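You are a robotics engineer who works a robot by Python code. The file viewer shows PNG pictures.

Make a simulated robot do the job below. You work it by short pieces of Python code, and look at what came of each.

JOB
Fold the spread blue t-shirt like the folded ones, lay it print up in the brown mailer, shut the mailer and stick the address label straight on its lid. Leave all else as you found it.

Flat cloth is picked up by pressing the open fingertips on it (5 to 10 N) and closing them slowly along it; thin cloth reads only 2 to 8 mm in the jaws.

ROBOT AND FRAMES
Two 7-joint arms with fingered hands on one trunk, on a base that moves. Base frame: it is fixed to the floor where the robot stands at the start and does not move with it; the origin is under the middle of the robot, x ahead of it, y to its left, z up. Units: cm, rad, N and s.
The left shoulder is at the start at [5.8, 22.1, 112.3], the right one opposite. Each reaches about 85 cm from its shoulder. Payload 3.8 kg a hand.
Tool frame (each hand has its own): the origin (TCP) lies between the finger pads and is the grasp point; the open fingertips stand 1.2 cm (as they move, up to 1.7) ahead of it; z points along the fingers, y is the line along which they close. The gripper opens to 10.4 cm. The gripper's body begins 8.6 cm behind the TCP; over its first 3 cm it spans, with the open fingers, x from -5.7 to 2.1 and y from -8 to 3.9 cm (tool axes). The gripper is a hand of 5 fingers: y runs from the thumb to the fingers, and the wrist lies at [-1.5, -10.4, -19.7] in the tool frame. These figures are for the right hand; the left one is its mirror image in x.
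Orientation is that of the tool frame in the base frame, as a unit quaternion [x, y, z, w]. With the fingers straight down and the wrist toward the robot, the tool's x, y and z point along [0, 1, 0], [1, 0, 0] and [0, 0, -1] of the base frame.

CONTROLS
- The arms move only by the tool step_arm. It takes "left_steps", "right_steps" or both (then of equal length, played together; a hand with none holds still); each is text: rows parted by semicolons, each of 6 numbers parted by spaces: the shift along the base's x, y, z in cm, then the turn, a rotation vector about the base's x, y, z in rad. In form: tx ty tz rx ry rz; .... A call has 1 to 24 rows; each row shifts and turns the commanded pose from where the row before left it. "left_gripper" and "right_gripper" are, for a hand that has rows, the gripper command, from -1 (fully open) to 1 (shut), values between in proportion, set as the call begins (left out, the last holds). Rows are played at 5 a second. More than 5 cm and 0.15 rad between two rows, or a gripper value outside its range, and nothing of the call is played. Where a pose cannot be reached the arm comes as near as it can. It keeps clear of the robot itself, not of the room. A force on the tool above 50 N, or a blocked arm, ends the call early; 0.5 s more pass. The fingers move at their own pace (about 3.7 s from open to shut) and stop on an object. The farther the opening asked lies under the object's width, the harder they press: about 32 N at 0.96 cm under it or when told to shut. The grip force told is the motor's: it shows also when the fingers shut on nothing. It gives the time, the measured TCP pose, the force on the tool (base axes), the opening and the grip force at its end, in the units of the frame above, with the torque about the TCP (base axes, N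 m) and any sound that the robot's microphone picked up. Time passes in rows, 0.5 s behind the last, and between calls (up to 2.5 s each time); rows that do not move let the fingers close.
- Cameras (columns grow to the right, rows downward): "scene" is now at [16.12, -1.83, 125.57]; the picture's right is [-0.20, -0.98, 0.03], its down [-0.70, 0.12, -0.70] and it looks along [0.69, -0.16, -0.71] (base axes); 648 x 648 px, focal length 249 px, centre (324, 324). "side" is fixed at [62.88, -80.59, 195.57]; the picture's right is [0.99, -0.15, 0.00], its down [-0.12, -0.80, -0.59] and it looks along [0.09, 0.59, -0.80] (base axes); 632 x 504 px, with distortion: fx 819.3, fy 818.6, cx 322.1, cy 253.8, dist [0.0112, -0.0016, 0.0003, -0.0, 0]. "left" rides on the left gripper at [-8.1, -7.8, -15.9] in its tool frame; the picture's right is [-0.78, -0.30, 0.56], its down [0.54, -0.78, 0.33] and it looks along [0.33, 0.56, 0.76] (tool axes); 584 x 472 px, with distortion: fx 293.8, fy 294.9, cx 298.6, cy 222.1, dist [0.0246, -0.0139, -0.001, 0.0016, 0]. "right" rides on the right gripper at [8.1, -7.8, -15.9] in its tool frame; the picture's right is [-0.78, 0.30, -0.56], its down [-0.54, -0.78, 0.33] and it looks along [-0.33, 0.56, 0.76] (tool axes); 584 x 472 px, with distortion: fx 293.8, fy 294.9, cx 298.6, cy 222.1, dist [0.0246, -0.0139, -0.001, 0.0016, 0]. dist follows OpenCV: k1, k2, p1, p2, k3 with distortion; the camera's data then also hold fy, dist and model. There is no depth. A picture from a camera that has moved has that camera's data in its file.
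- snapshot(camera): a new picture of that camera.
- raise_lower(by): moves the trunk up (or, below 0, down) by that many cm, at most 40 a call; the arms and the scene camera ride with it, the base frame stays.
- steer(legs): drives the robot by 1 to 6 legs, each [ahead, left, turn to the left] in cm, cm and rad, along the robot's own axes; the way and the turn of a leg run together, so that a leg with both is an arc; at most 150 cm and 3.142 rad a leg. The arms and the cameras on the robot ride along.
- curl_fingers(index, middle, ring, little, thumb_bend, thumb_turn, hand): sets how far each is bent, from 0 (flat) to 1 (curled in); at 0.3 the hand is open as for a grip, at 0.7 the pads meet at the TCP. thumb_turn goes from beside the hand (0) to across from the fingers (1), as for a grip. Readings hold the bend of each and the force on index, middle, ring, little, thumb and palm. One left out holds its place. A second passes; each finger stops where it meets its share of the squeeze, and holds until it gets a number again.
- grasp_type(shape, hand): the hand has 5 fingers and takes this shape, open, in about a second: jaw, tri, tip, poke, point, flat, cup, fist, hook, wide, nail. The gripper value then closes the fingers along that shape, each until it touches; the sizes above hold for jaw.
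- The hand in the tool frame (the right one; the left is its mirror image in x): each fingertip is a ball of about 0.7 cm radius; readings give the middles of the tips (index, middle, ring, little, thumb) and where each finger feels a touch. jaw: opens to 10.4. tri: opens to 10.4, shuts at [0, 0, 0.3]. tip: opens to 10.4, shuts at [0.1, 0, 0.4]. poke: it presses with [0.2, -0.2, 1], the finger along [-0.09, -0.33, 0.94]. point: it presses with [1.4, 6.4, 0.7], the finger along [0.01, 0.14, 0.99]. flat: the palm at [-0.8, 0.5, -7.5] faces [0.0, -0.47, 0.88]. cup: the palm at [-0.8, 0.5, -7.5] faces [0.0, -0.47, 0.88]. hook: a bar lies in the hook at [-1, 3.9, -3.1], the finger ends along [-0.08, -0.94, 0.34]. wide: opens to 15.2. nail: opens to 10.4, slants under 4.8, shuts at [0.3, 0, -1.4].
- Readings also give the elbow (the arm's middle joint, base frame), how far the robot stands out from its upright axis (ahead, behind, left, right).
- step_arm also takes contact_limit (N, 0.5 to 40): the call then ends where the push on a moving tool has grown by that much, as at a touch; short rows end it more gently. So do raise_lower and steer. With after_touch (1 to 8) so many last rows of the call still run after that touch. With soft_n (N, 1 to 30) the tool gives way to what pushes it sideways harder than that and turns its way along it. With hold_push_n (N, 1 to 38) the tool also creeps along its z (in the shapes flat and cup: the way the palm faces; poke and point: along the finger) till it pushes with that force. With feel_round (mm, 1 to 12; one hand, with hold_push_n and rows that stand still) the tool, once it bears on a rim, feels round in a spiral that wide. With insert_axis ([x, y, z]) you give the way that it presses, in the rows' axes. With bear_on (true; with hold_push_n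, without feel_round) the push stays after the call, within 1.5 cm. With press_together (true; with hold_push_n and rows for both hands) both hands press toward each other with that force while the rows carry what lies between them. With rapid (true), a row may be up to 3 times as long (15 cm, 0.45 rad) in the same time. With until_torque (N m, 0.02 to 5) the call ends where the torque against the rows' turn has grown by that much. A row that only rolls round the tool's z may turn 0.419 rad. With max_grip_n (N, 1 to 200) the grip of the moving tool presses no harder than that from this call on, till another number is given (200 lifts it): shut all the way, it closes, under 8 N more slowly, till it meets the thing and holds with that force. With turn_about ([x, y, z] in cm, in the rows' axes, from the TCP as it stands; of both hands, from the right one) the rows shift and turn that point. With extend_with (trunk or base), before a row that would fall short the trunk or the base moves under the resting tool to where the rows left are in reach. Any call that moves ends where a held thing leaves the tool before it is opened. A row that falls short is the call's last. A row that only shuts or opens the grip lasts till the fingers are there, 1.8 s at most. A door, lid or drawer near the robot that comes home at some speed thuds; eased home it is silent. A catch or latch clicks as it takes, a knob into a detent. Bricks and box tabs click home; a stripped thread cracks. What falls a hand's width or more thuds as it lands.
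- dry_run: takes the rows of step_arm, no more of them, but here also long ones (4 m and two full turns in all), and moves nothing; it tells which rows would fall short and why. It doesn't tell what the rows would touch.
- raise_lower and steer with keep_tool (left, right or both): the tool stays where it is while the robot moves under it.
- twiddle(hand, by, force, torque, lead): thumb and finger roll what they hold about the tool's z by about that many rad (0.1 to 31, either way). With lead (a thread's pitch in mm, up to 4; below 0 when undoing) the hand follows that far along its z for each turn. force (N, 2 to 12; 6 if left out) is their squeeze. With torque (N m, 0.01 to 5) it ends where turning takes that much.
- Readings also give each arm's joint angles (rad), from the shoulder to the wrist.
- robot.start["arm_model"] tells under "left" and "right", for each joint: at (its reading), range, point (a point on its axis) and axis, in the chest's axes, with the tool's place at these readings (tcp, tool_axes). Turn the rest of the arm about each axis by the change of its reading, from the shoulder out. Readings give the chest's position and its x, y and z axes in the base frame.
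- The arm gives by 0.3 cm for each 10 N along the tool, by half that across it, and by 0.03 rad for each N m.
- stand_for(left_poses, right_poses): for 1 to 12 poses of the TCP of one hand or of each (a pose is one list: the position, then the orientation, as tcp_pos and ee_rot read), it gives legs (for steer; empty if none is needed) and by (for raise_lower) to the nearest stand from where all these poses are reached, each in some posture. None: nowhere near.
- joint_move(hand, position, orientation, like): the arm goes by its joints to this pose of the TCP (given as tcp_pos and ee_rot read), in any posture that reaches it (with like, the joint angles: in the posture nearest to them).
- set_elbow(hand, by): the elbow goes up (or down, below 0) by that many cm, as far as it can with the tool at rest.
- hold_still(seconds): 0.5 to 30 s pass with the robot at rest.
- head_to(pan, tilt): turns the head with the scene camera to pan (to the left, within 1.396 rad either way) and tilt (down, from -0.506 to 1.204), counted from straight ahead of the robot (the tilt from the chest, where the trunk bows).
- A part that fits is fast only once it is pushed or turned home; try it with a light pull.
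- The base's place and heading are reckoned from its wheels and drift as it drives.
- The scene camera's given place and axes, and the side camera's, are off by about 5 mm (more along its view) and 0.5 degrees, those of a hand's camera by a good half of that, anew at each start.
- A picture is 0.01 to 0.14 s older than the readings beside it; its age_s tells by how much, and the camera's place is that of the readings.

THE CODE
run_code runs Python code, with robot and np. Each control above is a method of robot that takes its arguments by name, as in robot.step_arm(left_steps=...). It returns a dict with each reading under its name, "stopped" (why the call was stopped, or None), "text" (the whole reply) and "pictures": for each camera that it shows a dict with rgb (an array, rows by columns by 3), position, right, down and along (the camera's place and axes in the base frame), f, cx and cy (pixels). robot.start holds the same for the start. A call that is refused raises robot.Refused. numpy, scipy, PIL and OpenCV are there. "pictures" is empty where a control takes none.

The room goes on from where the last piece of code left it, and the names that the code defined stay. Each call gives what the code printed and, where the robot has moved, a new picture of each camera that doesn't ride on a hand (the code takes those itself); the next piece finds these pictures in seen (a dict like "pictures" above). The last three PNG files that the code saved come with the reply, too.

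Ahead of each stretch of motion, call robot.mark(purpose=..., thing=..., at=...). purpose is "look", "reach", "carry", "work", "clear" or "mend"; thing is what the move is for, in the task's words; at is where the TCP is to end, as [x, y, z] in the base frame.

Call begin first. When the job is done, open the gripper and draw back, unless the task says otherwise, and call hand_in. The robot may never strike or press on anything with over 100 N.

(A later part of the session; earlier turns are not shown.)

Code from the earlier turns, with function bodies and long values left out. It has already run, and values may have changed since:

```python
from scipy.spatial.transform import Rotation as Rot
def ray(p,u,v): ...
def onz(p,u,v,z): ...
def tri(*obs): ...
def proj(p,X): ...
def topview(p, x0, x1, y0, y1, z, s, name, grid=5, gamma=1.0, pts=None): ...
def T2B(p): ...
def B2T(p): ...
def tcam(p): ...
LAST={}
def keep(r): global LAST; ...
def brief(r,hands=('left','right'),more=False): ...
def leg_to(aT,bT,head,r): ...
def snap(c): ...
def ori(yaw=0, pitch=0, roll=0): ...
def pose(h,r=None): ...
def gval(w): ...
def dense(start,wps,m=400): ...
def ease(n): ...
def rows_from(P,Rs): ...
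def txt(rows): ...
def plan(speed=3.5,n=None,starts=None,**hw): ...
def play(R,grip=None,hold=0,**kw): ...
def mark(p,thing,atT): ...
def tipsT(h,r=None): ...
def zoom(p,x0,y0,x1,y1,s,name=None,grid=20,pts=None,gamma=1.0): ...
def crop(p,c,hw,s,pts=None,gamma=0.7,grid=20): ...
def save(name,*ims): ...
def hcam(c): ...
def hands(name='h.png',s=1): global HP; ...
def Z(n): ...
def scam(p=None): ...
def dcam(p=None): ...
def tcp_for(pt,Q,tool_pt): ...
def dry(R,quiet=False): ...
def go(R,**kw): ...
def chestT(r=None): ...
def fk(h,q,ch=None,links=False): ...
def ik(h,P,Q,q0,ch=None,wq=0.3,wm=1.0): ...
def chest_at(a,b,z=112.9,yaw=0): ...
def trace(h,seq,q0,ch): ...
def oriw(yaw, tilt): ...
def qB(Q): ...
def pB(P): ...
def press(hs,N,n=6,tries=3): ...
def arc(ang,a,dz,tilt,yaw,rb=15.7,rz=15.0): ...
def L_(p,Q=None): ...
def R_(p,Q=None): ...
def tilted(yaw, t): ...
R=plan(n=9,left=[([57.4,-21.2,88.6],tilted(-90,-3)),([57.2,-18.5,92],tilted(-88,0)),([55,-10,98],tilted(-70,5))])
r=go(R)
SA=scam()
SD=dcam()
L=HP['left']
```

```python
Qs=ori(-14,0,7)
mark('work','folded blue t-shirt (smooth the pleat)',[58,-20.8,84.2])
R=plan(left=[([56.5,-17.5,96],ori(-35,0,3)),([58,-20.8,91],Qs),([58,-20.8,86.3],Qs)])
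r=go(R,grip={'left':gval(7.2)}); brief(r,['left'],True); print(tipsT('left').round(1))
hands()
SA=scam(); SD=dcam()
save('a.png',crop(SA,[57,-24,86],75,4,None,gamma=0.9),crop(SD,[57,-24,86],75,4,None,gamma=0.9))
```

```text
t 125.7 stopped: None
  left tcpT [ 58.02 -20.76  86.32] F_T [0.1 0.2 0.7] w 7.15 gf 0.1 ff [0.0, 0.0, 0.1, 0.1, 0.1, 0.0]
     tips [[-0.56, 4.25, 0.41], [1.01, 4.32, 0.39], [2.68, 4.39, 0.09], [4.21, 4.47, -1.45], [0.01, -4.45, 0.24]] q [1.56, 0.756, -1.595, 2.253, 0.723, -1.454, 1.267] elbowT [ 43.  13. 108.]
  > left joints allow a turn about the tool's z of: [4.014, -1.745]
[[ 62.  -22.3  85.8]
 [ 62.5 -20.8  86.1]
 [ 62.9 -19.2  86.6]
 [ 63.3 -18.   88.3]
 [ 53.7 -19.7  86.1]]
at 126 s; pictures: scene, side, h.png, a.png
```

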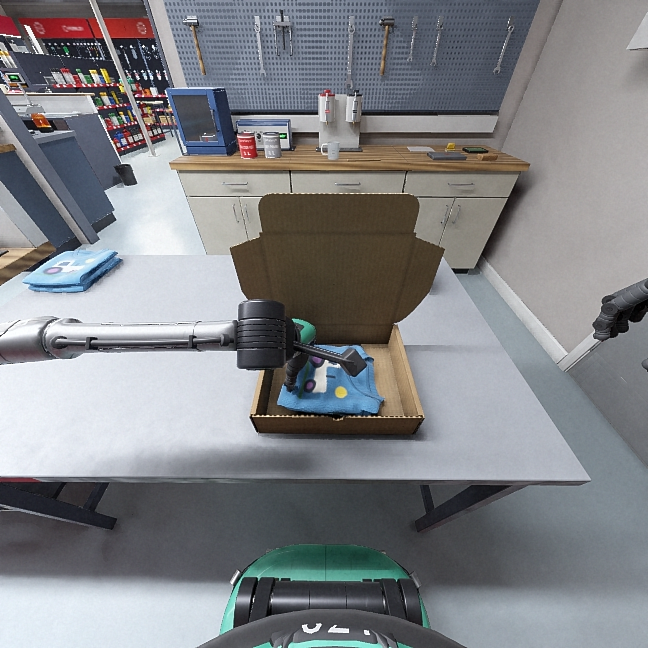

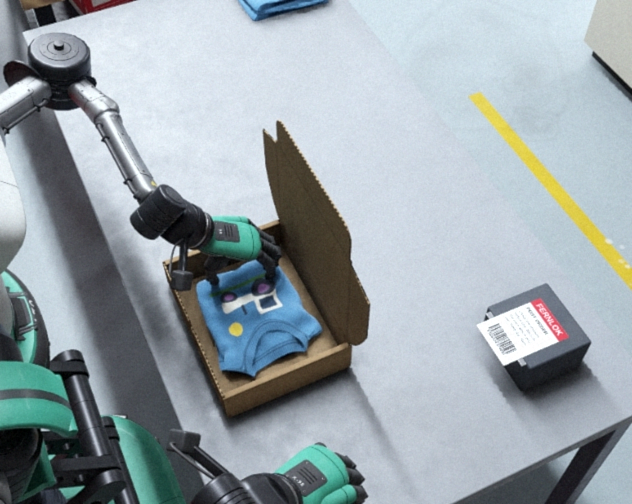

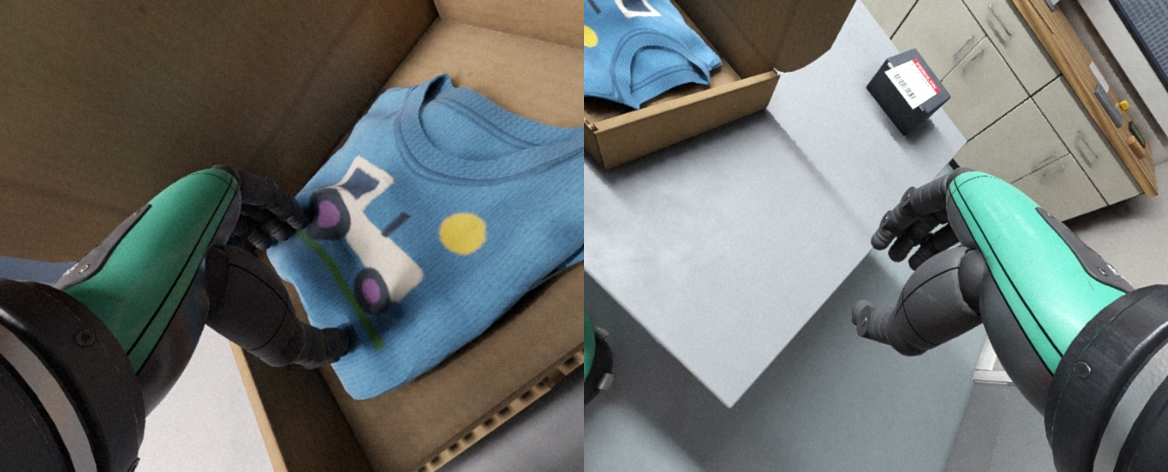

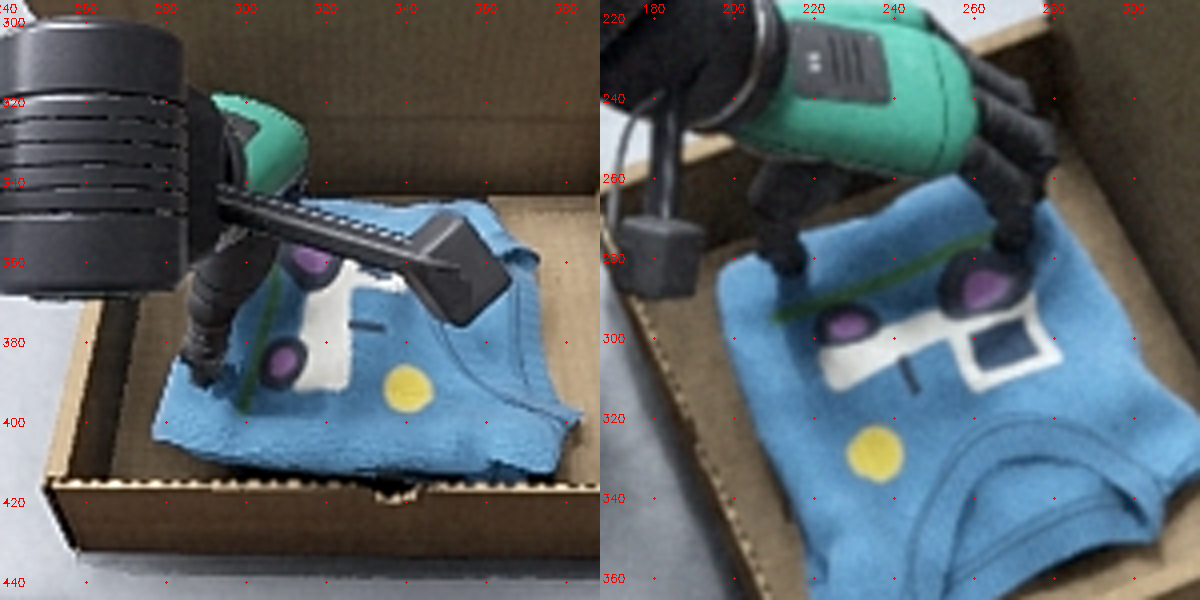

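```python
r=keep(robot.step_arm(left_steps=txt([[0,0,-0.4,0,0,0]]*3+[[0]*6]*4),hold_push_n=3)); brief(r,['left'])
hands(None); im0=HP['left']['rgb']
d=T2B([-0.06,0,0])
r=keep(robot.step_arm(left_steps=txt([list(d)+[0,0,0]]*6+[[0]*6]*1),hold_push_n=3,left_gripper=gval(10.0))); brief(r,['left']); print(tipsT('left').round(1))
hands(None); save('h.png',im0,HP['left']['rgb'])
SA=scam(); SD=dcam()
save('a.png',crop(SA,[57,-24,86],75,4,None,gamma=0.9),crop(SD,[57,-24,86],75,4,None,gamma=0.9))
```

```text
t 127.3 stopped: None
  left tcpT [ 58.01 -20.7   84.88] F_T [-0.1  0.1  1.5] w 7.15 gf 0.1 ff [0.1, 0.0, 0.0, 0.0, 0.1, 0.1]
  > left_mean force: [-0.14, 0.11, 1.35]
  > right_mean force: [0.46, 0.15, -0.1]
  > left joints allow a turn about the tool's z of: [4.014, -1.745]
t 129.8 stopped: None
  left tcpT [ 57.65 -20.69  84.33] F_T [ 0.4 -0.1  1.4] w 9.8 gf 0.1 ff [0.0, 0.0, 0.1, 0.0, 0.0, 0.0]
  > left joints allow a turn about the tool's z of: [4.014, -1.745]
[[ 63.  -22.6  84. ]
 [ 63.5 -21.   84.1]
 [ 64.  -19.5  84.7]
 [ 64.  -18.2  86.7]
 [ 52.1 -19.2  84.1]]
at 130 s; pictures: scene, side, h.png, a.png
```

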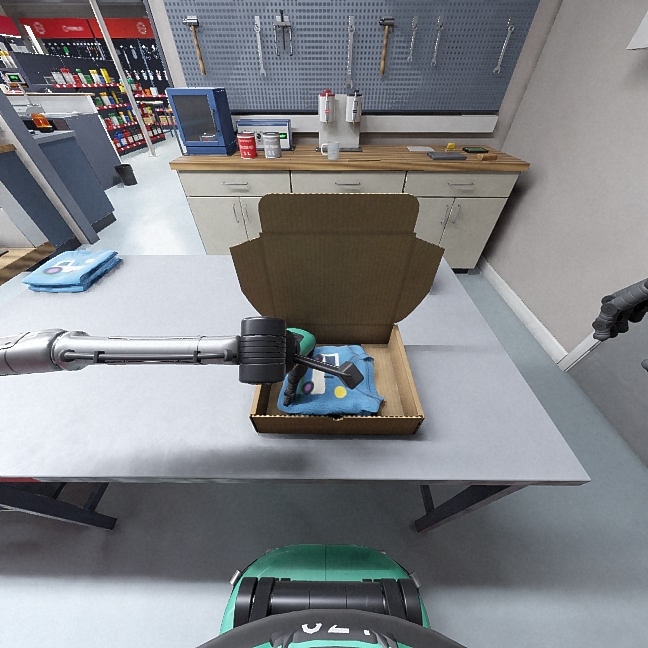

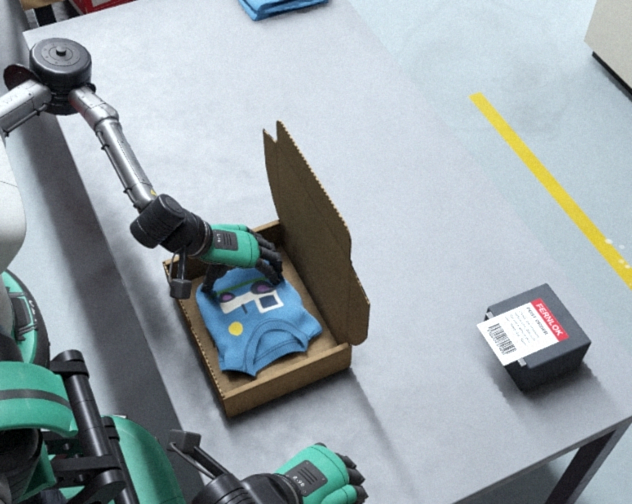

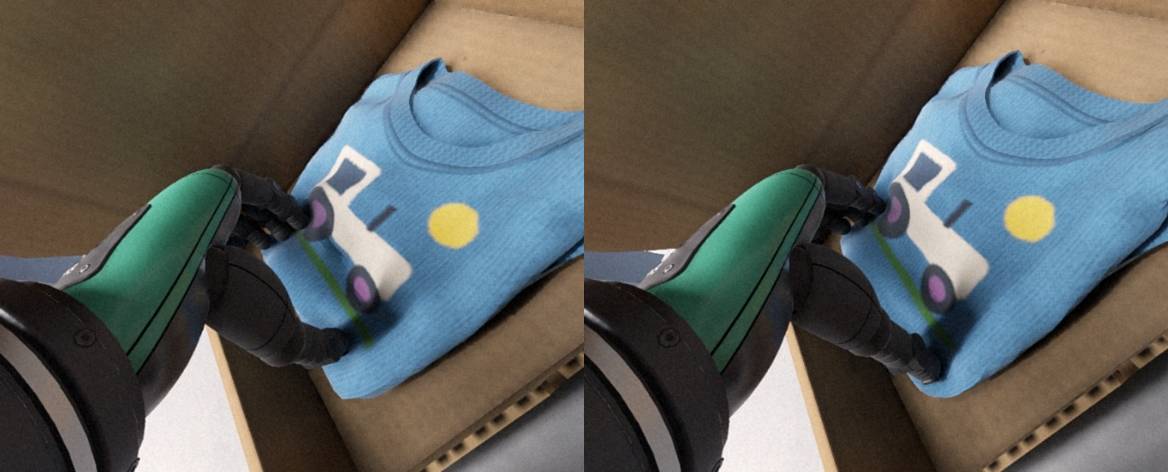

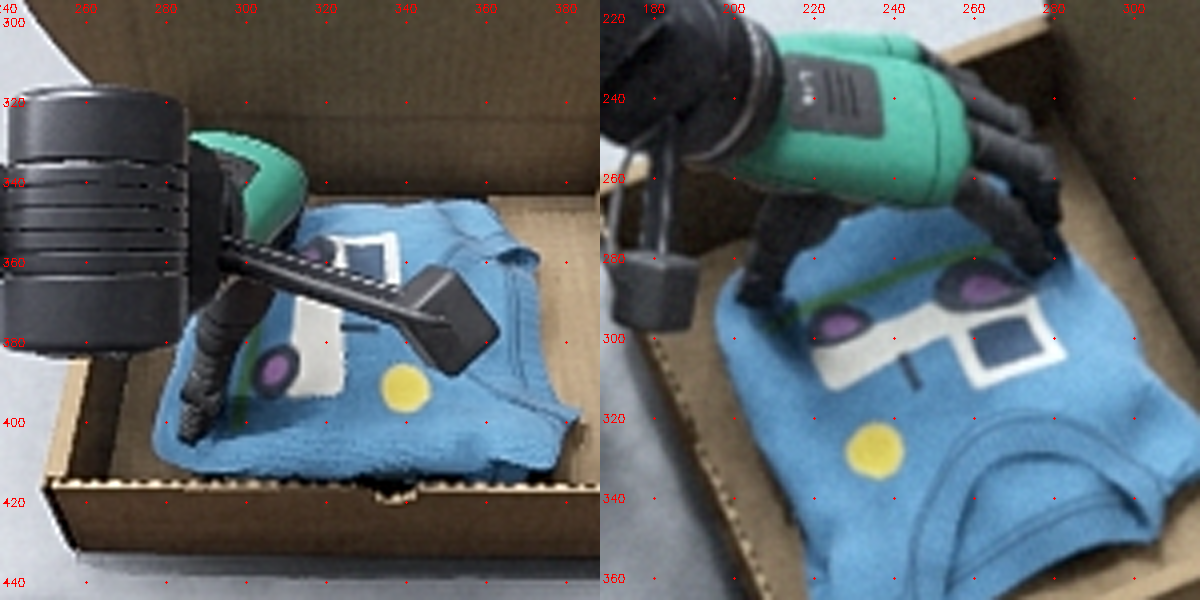

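```python
def ona(p,u,v,a):
    o,r=ray(p,u,v); return o+r*(a-o[0])/r[0]
print('wing L tip',tri((SA,229.5,247.5),(SD,263,129)),'wing R tip',tri((SA,444,248.5),(SD,369,303)))
for nm,uv in dict(hingeL=(276,324),hingeR=(393,324),creaseTopL=(262.5,238),creaseTopR=(412.5,238),earL=(259,232.5),earR=(415.5,232.5),tuckL=(258.5,207),tuckR=(418.5,207),tuckTop=(338,194),wingL=(229.5,247.5),wingR=(444,248.5),wl1=(241,291),wl2=(251,306),wl3=(262,318),wl4=(271,322)).items():
    print(nm,ona(SA,*uv,67.0).round(1))
def side(h,psi=0,dn=0,rho=0):
    # handshake pose: fingers point inward; psi turns them forward, dn tips them down, rho rolls about the table's b axis (top toward the robot)
    s=1 if h=='left' else -1
    M=np.array([[0,1,0],[0,0,-s],[-s,0,0.]])
    Q=Rot.from_matrix(M)
    return Rot.from_euler('y',-rho,degrees=True)*Rot.from_euler('z',s*psi,degrees=True)*Rot.from_euler('x',s*dn,degrees=True)*Q
print(side('left').as_matrix().round(2),side('right',0,10).as_matrix().round(2))
ch=chestT()
for h,s in (('left',1),('right',-1)):
    seq=[([65,-27.6+s*22,101],side(h,0,10)),([65,-27.6+s*16,101],side(h,0,10)),([62,-27.6+s*14,101],side(h,40,10)),([62,-27.6+s*12,101],side(h,70,10)),([52,-27.6+s*12,97],side(h,0,20))]
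    trace(h,seq,LAST[h+'_joint angles'],ch)
```

```text
wing L tip (array([ 67.36, -10.38, 104.94]), [0.23, 0.23]) wing R tip (array([ 67.77, -44.95, 104.57]), [0.17, 0.17])
hingeL [ 67.  -15.8  88. ]
hingeR [ 67.  -39.9  88.1]
creaseTopL [ 67.  -16.2 106.5]
creaseTopR [ 67.  -39.3 106.6]
earL [ 67.  -15.8 107.4]
earR [ 67.  -39.5 107.4]
tuckL [ 67.  -16.4 111.1]
tuckR [ 67.  -39.  111.1]
tuckTop [ 67.  -27.6 112.8]
wingL [ 67.  -10.7 105. ]
wingR [ 67.  -44.7 104.8]
wl1 [ 67.  -10.5  96.4]
wl2 [ 67.  -11.6  92.8]
wl3 [ 67.  -13.2  89.7]
wl4 [ 67.  -14.8  88.6]
[[ 0.  1.  0.]
 [ 0.  0. -1.]
 [-1.  0.  0.]] [[ 0.    1.    0.  ]
 [ 0.17  0.    0.98]
 [ 0.98  0.   -0.17]]
   left [ 65.   -5.6 101. ] [ 1.88  1.5  -1.97  1.91  0.1   0.5   2.75] err 0.0 0.0 elbow [ 24.  24. 112.] wrist [ 55.  14. 103.]
   left [ 65.  -11.6 101. ] [ 1.95  1.4  -2.07  2.01  0.3   0.33  2.57] err 0.0 0.0 elbow [ 27.  24. 112.] wrist [ 55.   8. 103.]
   left [ 62.  -13.6 101. ] [ 0.74  1.33 -0.96  2.51 -0.3  -0.89  3.  ] err 1.3 0.02 elbow [ 26.  23. 105.] wrist [ 43.  -5. 102.]
   left [ 62.  -15.6 101. ] [ 0.47  0.54 -0.87  2.47 -0.76 -1.64  2.48] err 0.0 0.0 elbow [29.  8. 88.] wrist [ 40. -19. 103.]
   left [ 52.  -15.6  97. ] [ 1.23  1.71 -1.48  2.5   0.09  0.06  2.52] err 0.0 0.0 elbow [ 19.  25. 113.] wrist [ 42.   3. 102.]
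   right [ 65.  -49.6 101. ] [ 0.14  1.19  0.01  1.88  2.42 -0.67  0.22] err 0.0 0.0 elbow [ 22. -76. 101.] wrist [ 55. -69. 103.]
   right [ 65.  -43.6 101. ] [ 0.3   1.18 -0.2   1.99  2.28 -0.51  0.36] err 0.0 0.0 elbow [ 24. -76. 101.] wrist [ 55. -63. 103.]
   right [ 62.  -41.6 101. ] [-0.06  0.09  0.05  2.51  0.36 -0.85  1.29] err 1.3 0.02 elbow [ 16. -52.  83.] wrist [ 43. -50. 102.]
   right [ 62.  -39.6 101. ] [-0.01  0.05 -0.53  2.5  -0.95 -1.14  2.07] err 0.0 0.0 elbow [ 17. -49.  83.] wrist [ 40. -37. 103.]
   right [ 52.  -39.6  97. ] [-0.07  0.08  0.38  2.48  1.27 -1.42  0.6 ] err 0.0 0.0 elbow [ 16. -52.  83.] wrist [ 42. -59. 102.]
at 130 s; pictures: none, as the robot has not moved
```

```python
QL=ori(0,0,-35); QR=ori(0,0,35)
mark('reach','mailer lid (side flaps)',[64.9,-8.3,105.6])
R=plan(n=14,left=[([57.6,-20.6,89],Qs),([58,-17,96],ori(-8,0,-8)),([61,-7.5,104.5],ori(0,0,-28)),([65.2,-7.4,106.2],QL)],
       right=[([58,-56,108],ori(8,0,20)),([66.6,-47,109],QR)])
print(dry(R))
r=go(R,grip={'right':gval(7)}); brief(r,more=True)
hands()
SA=scam(); SD=dcam()
```

```text
dry 14 rows: every row is in reach
True
t 133.0 stopped: None
  left tcpT [ 65.2   -7.35 106.2 ] F_T [-0.3  0.1  0.7] w 9.85 gf 0.0 ff [0.0, 0.0, 0.0, 0.1, 0.0, 0.0]
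     tips [[-0.58, 5.69, 0.29], [1.07, 5.71, 0.34], [2.71, 5.85, -0.01], [4.25, 5.57, -1.88], [0.07, -5.78, 0.21]] q [1.574, 1.34, -1.107, 2.035, 1.637, -0.998, 0.915] elbowT [ 29.  23. 112.]
  right tcpT [ 66.61 -46.98 108.95] F_T [ 0.2  0.2 -0.3] w 6.72 gf 0.1 ff [0.0, 0.0, 0.0, 0.0, 0.0, 0.1]
     tips [[0.55, 4.28, 0.44], [-1.01, 4.2, 0.42], [-2.72, 4.2, 0.06], [-4.31, 4.38, -1.29], [-0.03, -4.32, 0.29]] q [1.173, 1.136, -0.527, 1.944, 1.51, -1.276, 0.878] elbowT [ 33. -75. 107.]
  > left joints allow a turn about the tool's z of: [2.618, -2.793]
  > right joints allow a turn about the tool's z of: [2.618, -2.269]
at 133 s; pictures: scene, side, h.png
```

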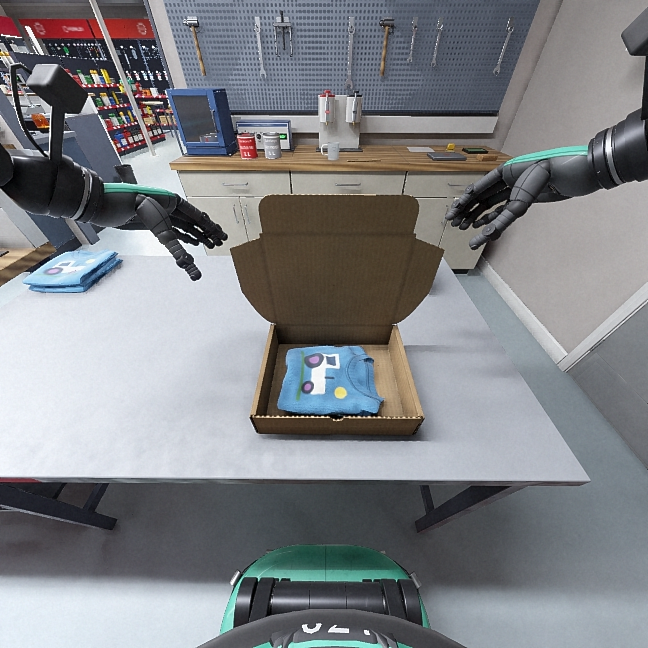

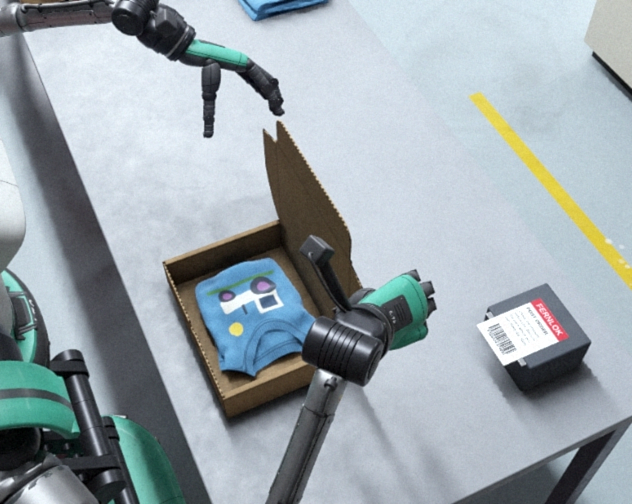

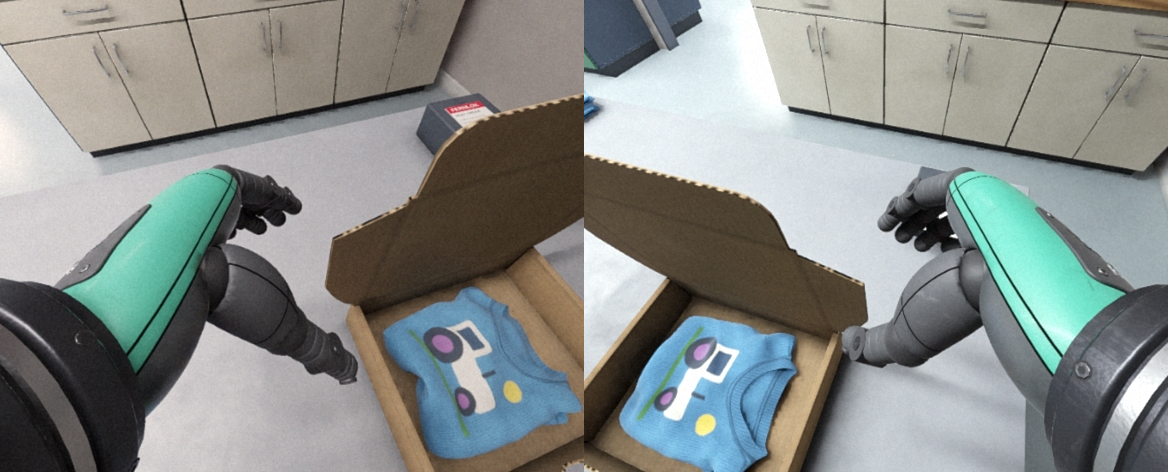

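```python
L=HP['left'];Rr=HP['right']
save('a.png',zoom(L,310,170,450,330,5,None,gamma=0.6,grid=10),zoom(Rr,160,200,300,360,5,None,gamma=0.6,grid=10))
save('b.png',zoom(L,370,270,584,472,3,None,gamma=1,grid=20),zoom(SA,265,335,395,436,6,None,gamma=1,grid=10))
```

```text
at 133 s; pictures: a.png, b.png
```

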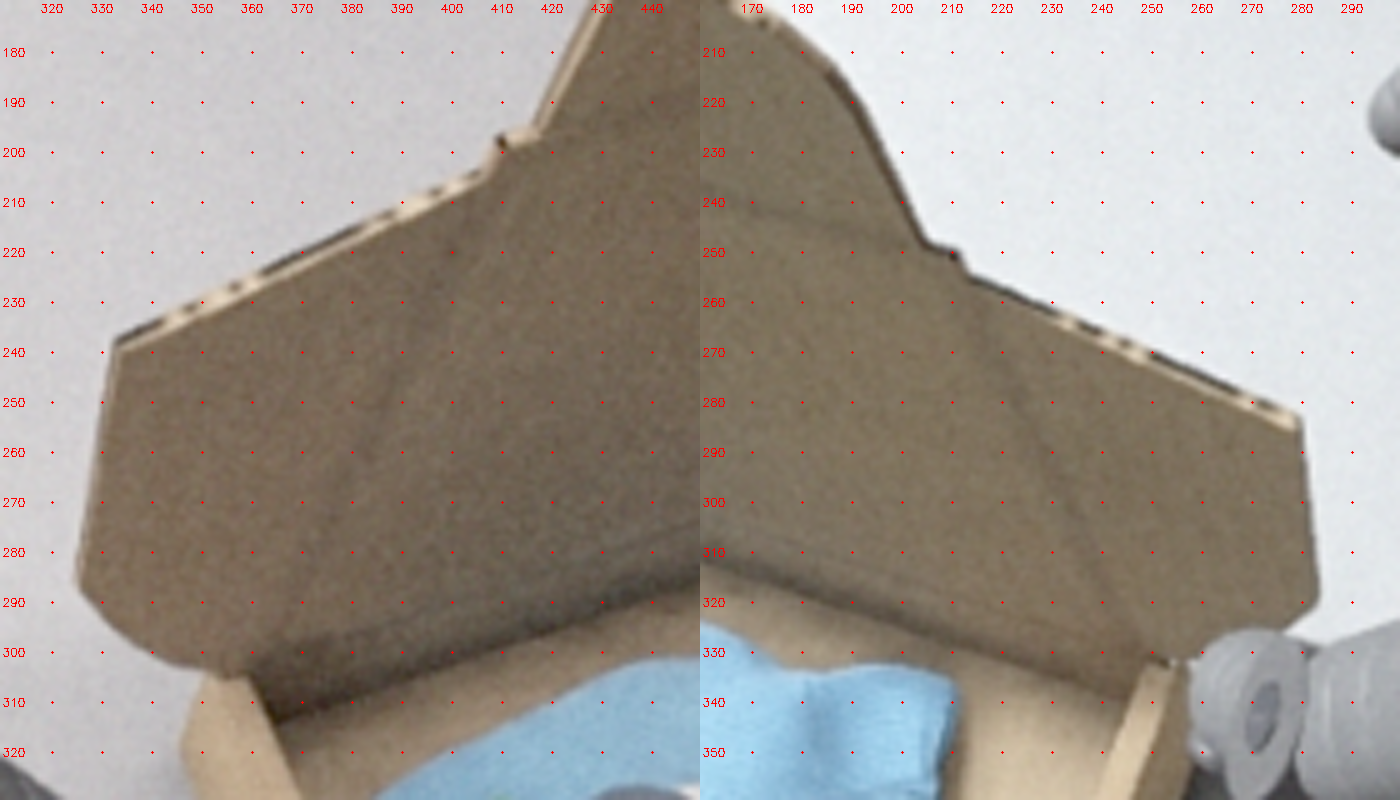

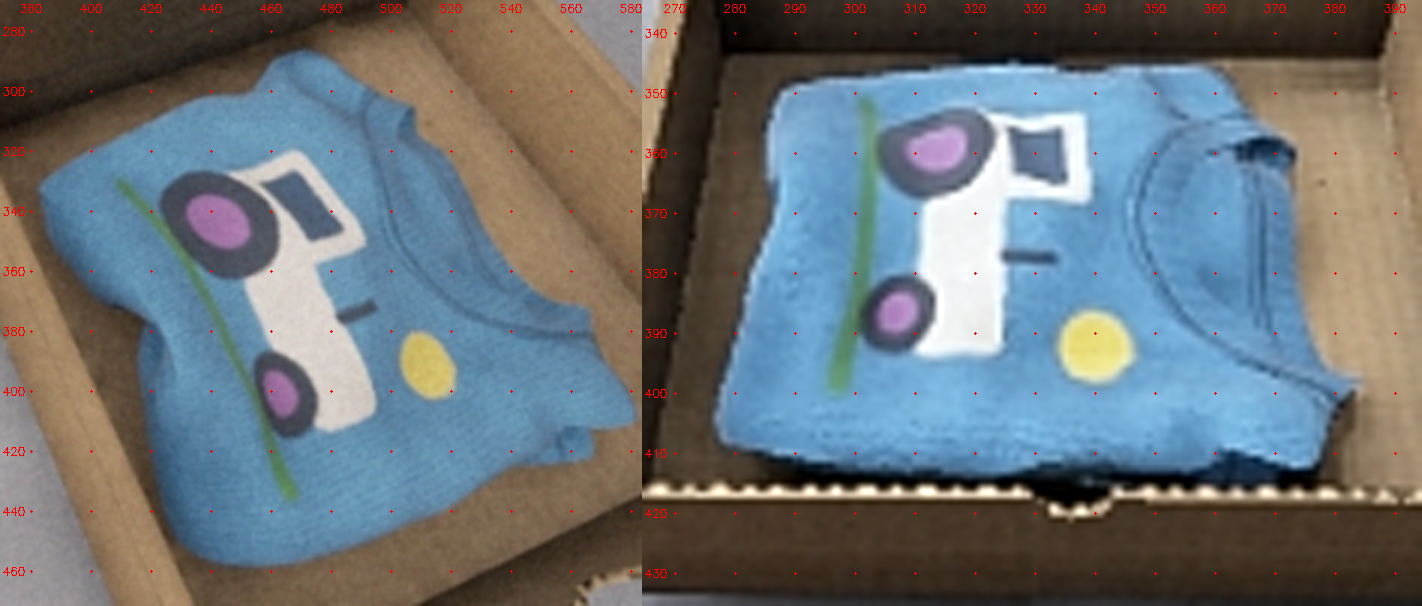

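```python
print('L wing tip',tri((SA,229.5,247.5),(L,333,239),(SD,263,129)), ona(L,333,239,67.3).round(1))
print('L crease top',tri((SA,262.5,238),(L,409,205)), ona(L,409,205,67.3).round(1))
print('L hinge',tri((SA,274,324),(L,360,305)),onz(L,360,305,88.3).round(1))
print('R wing tip',tri((SA,444,248.5),(Rr,279.5,284)), ona(Rr,279.5,284,67.3).round(1))
print('R crease top',tri((SA,412.5,238),(Rr,212,255)), ona(Rr,212,255,67.3).round(1))
print('R hinge',tri((SA,394,324),(Rr,250,332)),onz(Rr,250,332,88.0).round(1))
for nm,a_,c_ in [('big wheel',(313.5,359),(442,343)),('small wheel',(307.5,386.5),(463,401)),('sun',(340,392),(512,391.5)),('green far',(301.5,351),(409.5,329)),('green near',(297,400),(467,436)),('green mid',(302,375),(444,378)),('dent',(287,367),(423,377))]:
    print(nm,tri((SA,*a_),(L,*c_)))
save('a.png',topview(L,44,70,-44,-12,84,20,None,grid=2),topview(Rr,44,70,-44,-12,83.7,20,None,grid=2))
```

```text
L wing tip (array([ 67.62, -10.28, 104.99]), [0.23, 0.29, 0.26]) [ 67.3 -10.  106.2]
L crease top (array([ 68.  , -16.1 , 106.45]), [0.26, 0.26]) [ 67.3 -15.4 107.9]
L hinge (array([ 67.51, -15.2 ,  87.66]), [0.01, 0.01]) [ 67.3 -15.   88.3]
R wing tip (array([ 67.78, -45.32, 104.44]), [0.2, 0.2]) [ 67.3 -45.6 105.3]
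R crease top (array([ 67.75, -39.74, 106.2 ]), [0.21, 0.21]) [ 67.3 -40.3 106.9]
R hinge (array([ 67.36, -40.65,  87.49]), [0.47, 0.47]) [ 67.  -41.2  88. ]
big wheel (array([ 60.78, -23.7 ,  84.72]), [0.14, 0.14])
small wheel (array([ 54.75, -22.74,  84.34]), [0.05, 0.05])
sun (array([ 53.83, -28.67,  84.17]), [0.15, 0.15])
green far (array([ 63.62, -21.08,  83.76]), [0.15, 0.15])
green near (array([ 51.9 , -21.09,  84.65]), [0.05, 0.05])
green mid (array([ 57.27, -21.74,  84.51]), [0.26, 0.26])
dent (array([ 58.08, -18.95,  85.88]), [0.23, 0.23])
at 133 s; pictures: a.png
```

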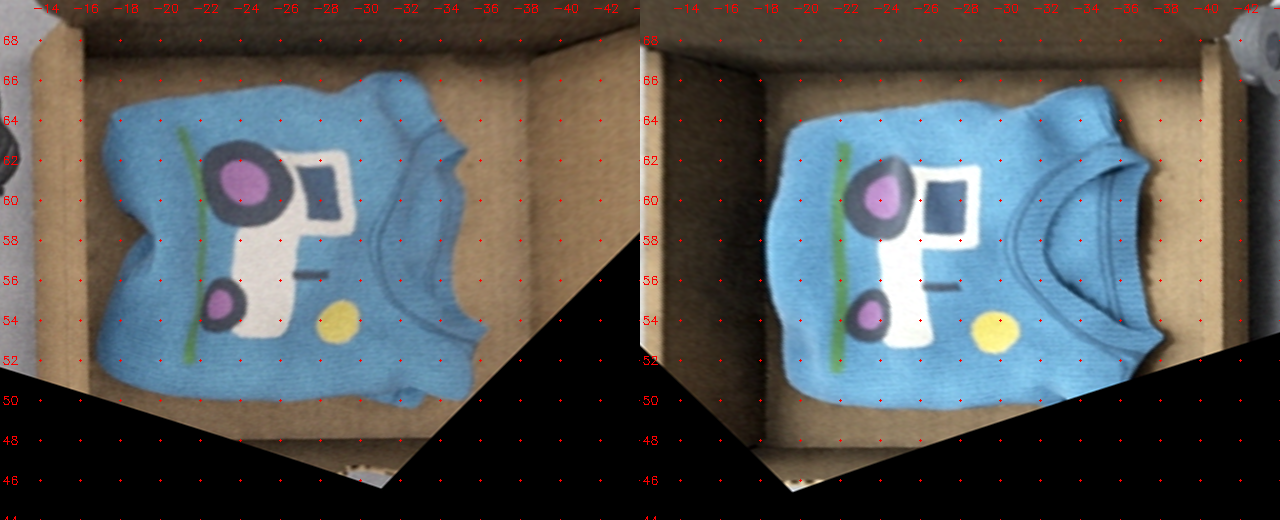

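```python
CL=np.array([67.8,-15.9]); CR=np.array([67.6,-40.0])
iL=np.array([-0.58,5.69,0.29]); iR=np.array([0.6,5.75,0.29])
def wingpt(h,phi,r=4.2,off=0.9,z=101.5):
    s=1 if h=='left' else -1; C=CL if h=='left' else CR; f=np.radians(phi)
    return np.array([C[0]-r*np.sin(f)+off*np.cos(f),C[1]+s*(r*np.cos(f)+off*np.sin(f)),z])
mark('reach','mailer lid (side flaps)',[67.6,-41.7,103])
R=plan(n=7,left=[(tcp_for(wingpt('left',0,off=2.3,r=4.4,z=102),QL,iL),QL),(tcp_for(wingpt('left',0,off=1.5),QL,iL),QL)],right=[([67.6,-41.7,103],QR)])
r=go(R,grip={'right':gval(3)}); brief(r)
mark('work','mailer lid (steady it)',[67.6,-41.7,103])
r=keep(robot.step_arm(right_steps=Z(3),right_gripper=1,max_grip_n=6)); brief(r,more=True)
hands()
```

```text
t 134.8 stopped: None
  left tcpT [ 63.6  -11.07 101.41] F_T [0.2 0.4 0.8] w 9.85 gf 0.0 ff [0.2, 0.1, 0.0, 0.0, 0.0, 0.0]
  right tcpT [ 67.64 -41.69 103.08] F_T [ 0.3  0.2 -0.3] w 2.8 gf 0.0 ff [0.1, 0.0, 0.0, 0.0, 0.0, 0.0]
  > left joints allow a turn about the tool's z of: [3.491, -2.269]
  > right joints allow a turn about the tool's z of: [2.793, -3.316]
t 136.8 stopped: None
  left tcpT [ 63.61 -11.06 101.41] F_T [0.4 0.1 0.9] w 9.85 gf 0.0 ff [0.1, 0.0, 0.1, 0.0, 0.1, 0.0]
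     tips [[-0.58, 5.69, 0.29], [1.07, 5.71, 0.34], [2.71, 5.85, -0.01], [4.25, 5.57, -1.88], [0.07, -5.78, 0.21]] q [1.569, 1.346, -1.241, 2.171, 1.461, -0.874, 1.08] elbowT [ 29.  23. 111.]
  right tcpT [ 67.65 -41.69 103.09] F_T [ 0.5  0.3 -0.2] w 0.12 gf 5.8 ff [3.4, 0.0, 1.6, 0.2, 5.3, 0.0]
     tips [[0.51, 0.39, 0.54], [-1.13, 0.52, 0.33], [-2.82, 0.24, 0.1], [-4.28, 0.23, -1.23], [0.0, -1.04, 0.25]] q [1.117, 1.059, -0.651, 2.014, 1.325, -1.154, 1.002] elbowT [ 34. -73. 105.]
  > left_mean force: [0.12, 0.25, 0.6]
  > right_mean force: [0.19, 0.24, -0.18]
  > right_touch: [[0.59, -0.01, 0.39], -, [-2.83, -0.19, 0.16], -, [-0.01, -0.4, 0.34]]
  > right joints allow a turn about the tool's z of: [2.793, -3.316]
at 137 s; pictures: scene, side, h.png
```

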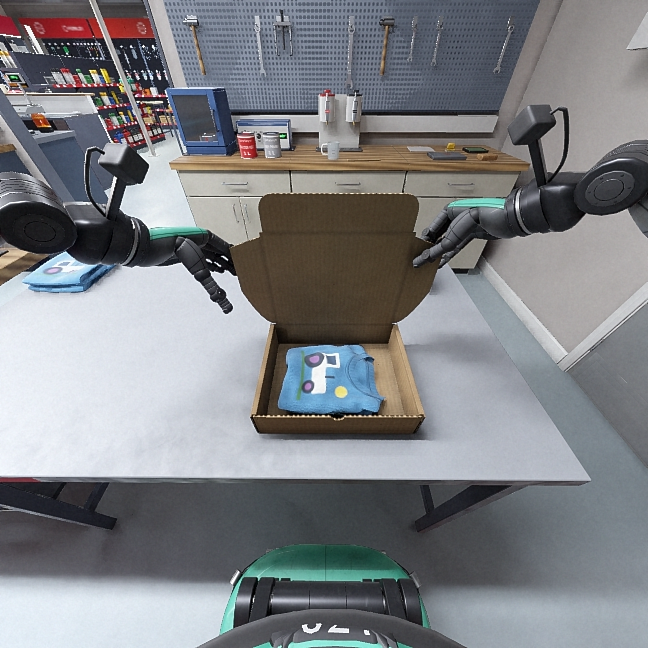

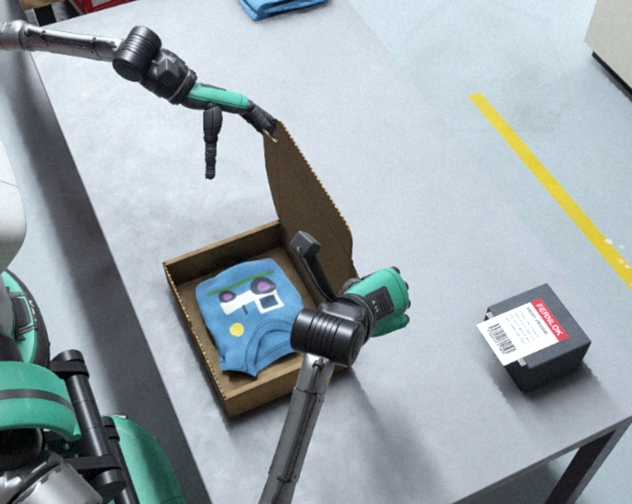

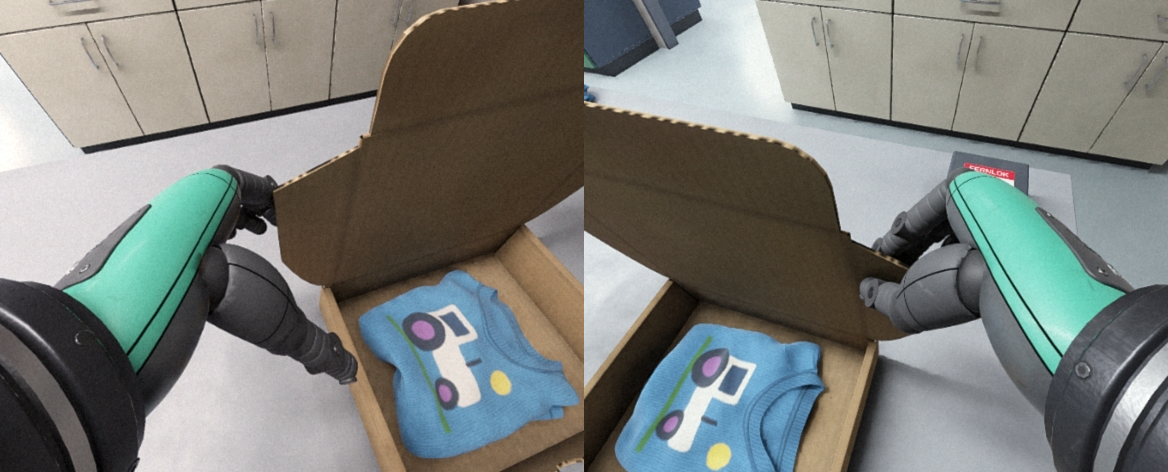

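```python
def wl(phi,**k): return (tcp_for(wingpt('left',phi,**k),QL,iL),QL)
mark('work','mailer lid (fold left flap)',wl(120)[0])
R=plan(n=8,left=[wl(0),wl(20),wl(40),wl(60)])
r=go(R); brief(r)
hands()
```

```text
t 138.9 stopped: None
  left tcpT [ 58.92 -12.41 101.41] F_T [0.8 0.5 0.4] w 9.9 gf 0.1 ff [0.6, 0.0, 0.0, 0.0, 0.0, 0.0]
  right tcpT [ 67.64 -41.72 103.12] F_T [ 0.1 -0.4  0. ] w 0.05 gf 6.0 ff [1.8, 0.0, 2.9, 1.2, 5.9, 0.0]
  > left_touch: [[-0.99, 3.24, -4.67], -, -, -, -]
  > right_touch: [[0.45, -0.2, 0.34], -, [-2.76, -0.09, 0.04], [-3.94, 0.0, -0.99], [-0.02, -0.55, 0.26]]
  > left joints allow a turn about the tool's z of: [3.84, -2.094]
at 139 s; pictures: scene, side, h.png
```

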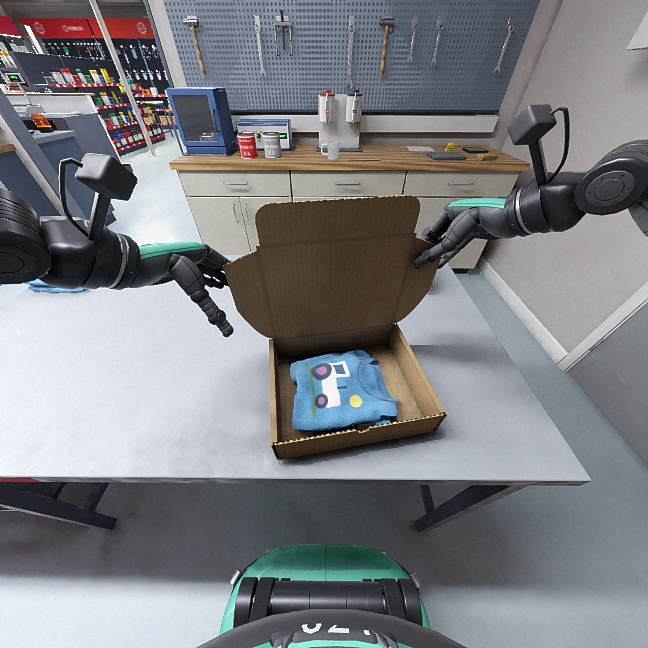

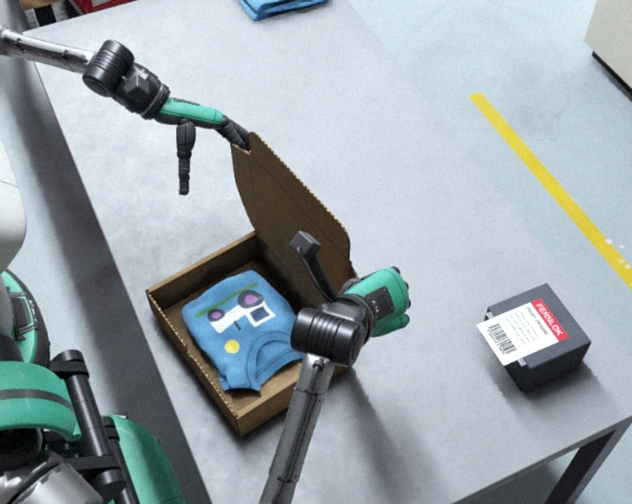

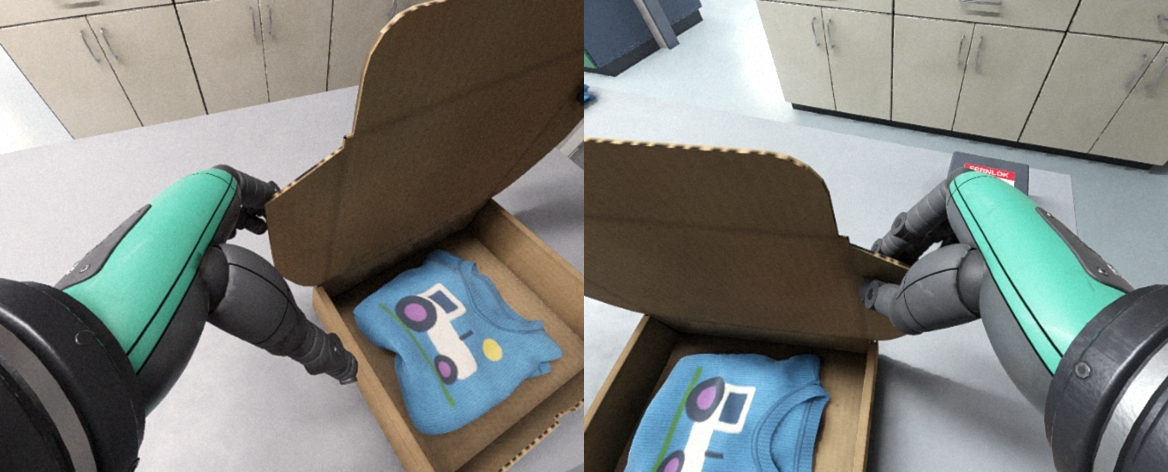

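```python
SA=scam(); SD=dcam(); L=HP['left']; Rr=HP['right']
save('a.png',zoom(SA,210,185,460,470,3,None,gamma=0.6,grid=10),zoom(L,240,70,430,355,3,None,gamma=0.6,grid=10))
save('b.png',zoom(SD,130,110,380,450,3,None,gamma=0.6,grid=10))
```

```text
at 139 s; pictures: a.png, b.png
```

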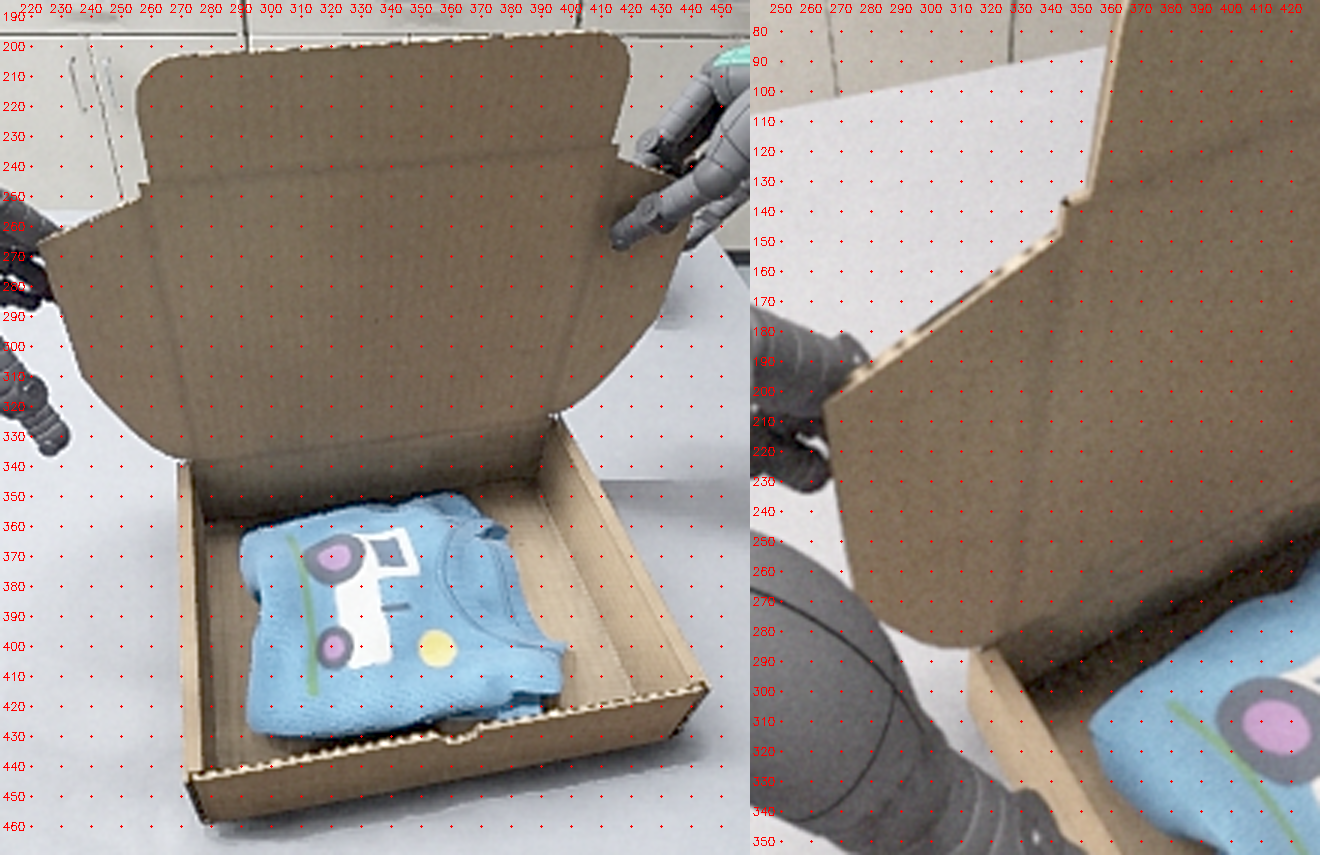

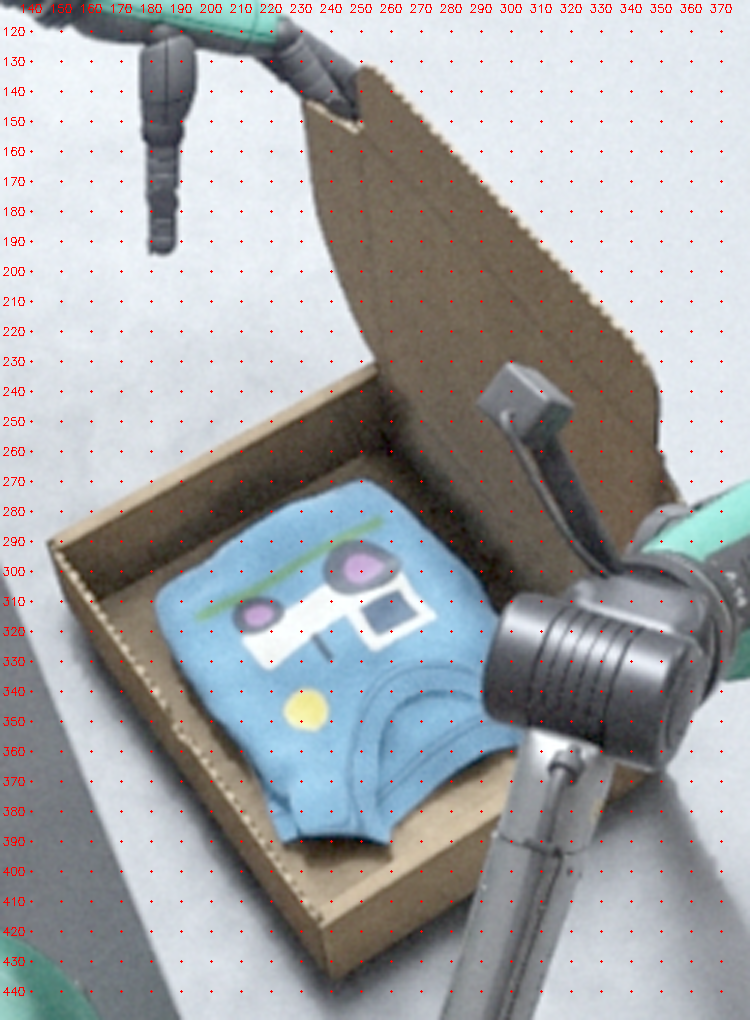

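```python
print('L wing tip',tri((SA,222,265),(L,264.5,203),(SD,230,143)))
print('L crease top',tri((SA,258,251),(L,344,146)))
print('FL',tri((SA,272,443),(SD,146,290)),'FR',tri((SA,446,414),(SD,237,418)),'BL',tri((SA,269,339),(SD,253,231)))
print(tipsT('left').round(1),tipsT('right').round(1))
def pinchpose(h,C,phi,psi,boxyaw=0,r=4.1,z=102.6,gam=35,off=0.0):
    s=1 if h=='left' else -1; f=np.radians(phi)
    d=np.array([-r*np.sin(f)+off*np.cos(f),s*(r*np.cos(f)+off*np.sin(f)),0])
    Y=Rot.from_euler('z',boxyaw,degrees=True)
    return (np.array([C[0],C[1],z])+Y.apply(d), Y*ori(s*psi,0,-s*gam))
R=plan(left=[pinchpose('left',CL,0,0),pinchpose('left',CL,30,33),pinchpose('left',CL,60,60)],right=[pinchpose('right',CR,0,0),pinchpose('right',CR,30,33),pinchpose('right',CR,60,60)])
dry(R)
ch=chestT()
for h,C in (('left',CL),('right',CR)):
    trace(h,[pinchpose(h,C,p,p) for p in (0,20,40,55,65,75)],LAST[h+'_joint angles'],ch)
```

```text
L wing tip (array([ 62.01, -10.89, 105.13]), [0.29, 0.46, 0.24])
L crease top (array([ 63.86, -16.26, 106.51]), [0.46, 0.46])
FL (array([ 43.24, -18.66,  88.11]), [0.19, 0.19]) FR (array([ 48.11, -44.46,  87.23]), [0.01, 0.01]) BL (array([ 62.53, -15.13,  88.32]), [0.04, 0.04])
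[[ 63.5 -13.1 101.2]
 [ 64.6 -11.7 100.5]
 [ 64.8 -10.1  99.9]
 [ 64.5  -7.8 100.5]
 [ 53.1 -12.5 101.2]] [[ 67.9 -41.1 103.1]
 [ 68.2 -42.5 102.2]
 [ 68.  -43.9 101.5]
 [ 68.  -46.  101.6]
 [ 66.5 -41.6 102.9]]
dry 13 rows: every row is in reach
   left [ 67.8 -11.8 102.6] [ 1.59  1.2  -1.23  2.    1.47 -0.93  1.04] err 0.0 0.0 elbow [ 33.  22. 111.] wrist [ 57.   1. 118.]
   left [ 66.4 -12.  102.6] [ 1.59  1.21 -1.22  2.21  1.08 -1.12  1.64] err 0.0 0.0 elbow [ 33.  22. 111.] wrist [ 52.  -4. 118.]
   left [ 65.2 -12.8 102.6] [ 1.63  1.07 -1.25  2.31  0.86 -1.5   2.1 ] err 0.0 0.0 elbow [ 36.  20. 111.] wrist [ 49. -10. 118.]
   left [ 64.4 -13.5 102.6] [ 1.99  0.91 -1.62  2.3   0.93 -1.67  2.5 ] err 0.0 0.0 elbow [ 39.  17. 117.] wrist [ 48. -15. 118.]
   left [ 64.1 -14.2 102.6] [ 2.19  0.76 -1.81  2.25  1.06 -1.73  2.76] err 0.0 0.0 elbow [ 41.  14. 121.] wrist [ 48. -18. 118.]
   left [ 63.8 -14.8 102.6] [ 2.36  0.58 -1.97  2.16  1.25 -1.73  2.98] err 0.0 0.0 elbow [ 41.   9. 126.] wrist [ 49. -22. 118.]
   right [ 67.6 -44.1 102.6] [ 1.08  1.12 -0.62  2.    1.39 -1.13  0.93] err 0.0 0.0 elbow [ 32. -74. 105.] wrist [ 57. -57. 118.]
   right [ 66.2 -43.9 102.6] [ 1.05  1.15 -0.62  2.22  1.04 -1.26  1.47] err 0.0 0.0 elbow [ 32. -75. 105.] wrist [ 52. -52. 118.]
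   right [ 65.  -43.1 102.6] [ 1.23  1.06 -0.83  2.34  0.8  -1.58  1.94] err 0.0 0.0 elbow [ 35. -73. 106.] wrist [ 49. -46. 118.]
   right [ 64.2 -42.4 102.6] [ 1.69  1.   -1.31  2.34  0.83 -1.75  2.35] err 0.0 0.0 elbow [ 38. -72. 112.] wrist [ 48. -41. 118.]
   right [ 63.9 -41.7 102.6] [ 2.06  0.88 -1.68  2.29  0.98 -1.78  2.66] err 0.0 0.0 elbow [ 40. -69. 118.] wrist [ 48. -38. 118.]
   right [ 63.6 -41.1 102.6] [ 2.3   0.7  -1.92  2.22  1.18 -1.78  2.93] err 0.0 0.0 elbow [ 41. -66. 124.] wrist [ 49. -34. 118.]
at 139 s; pictures: scene, side
```

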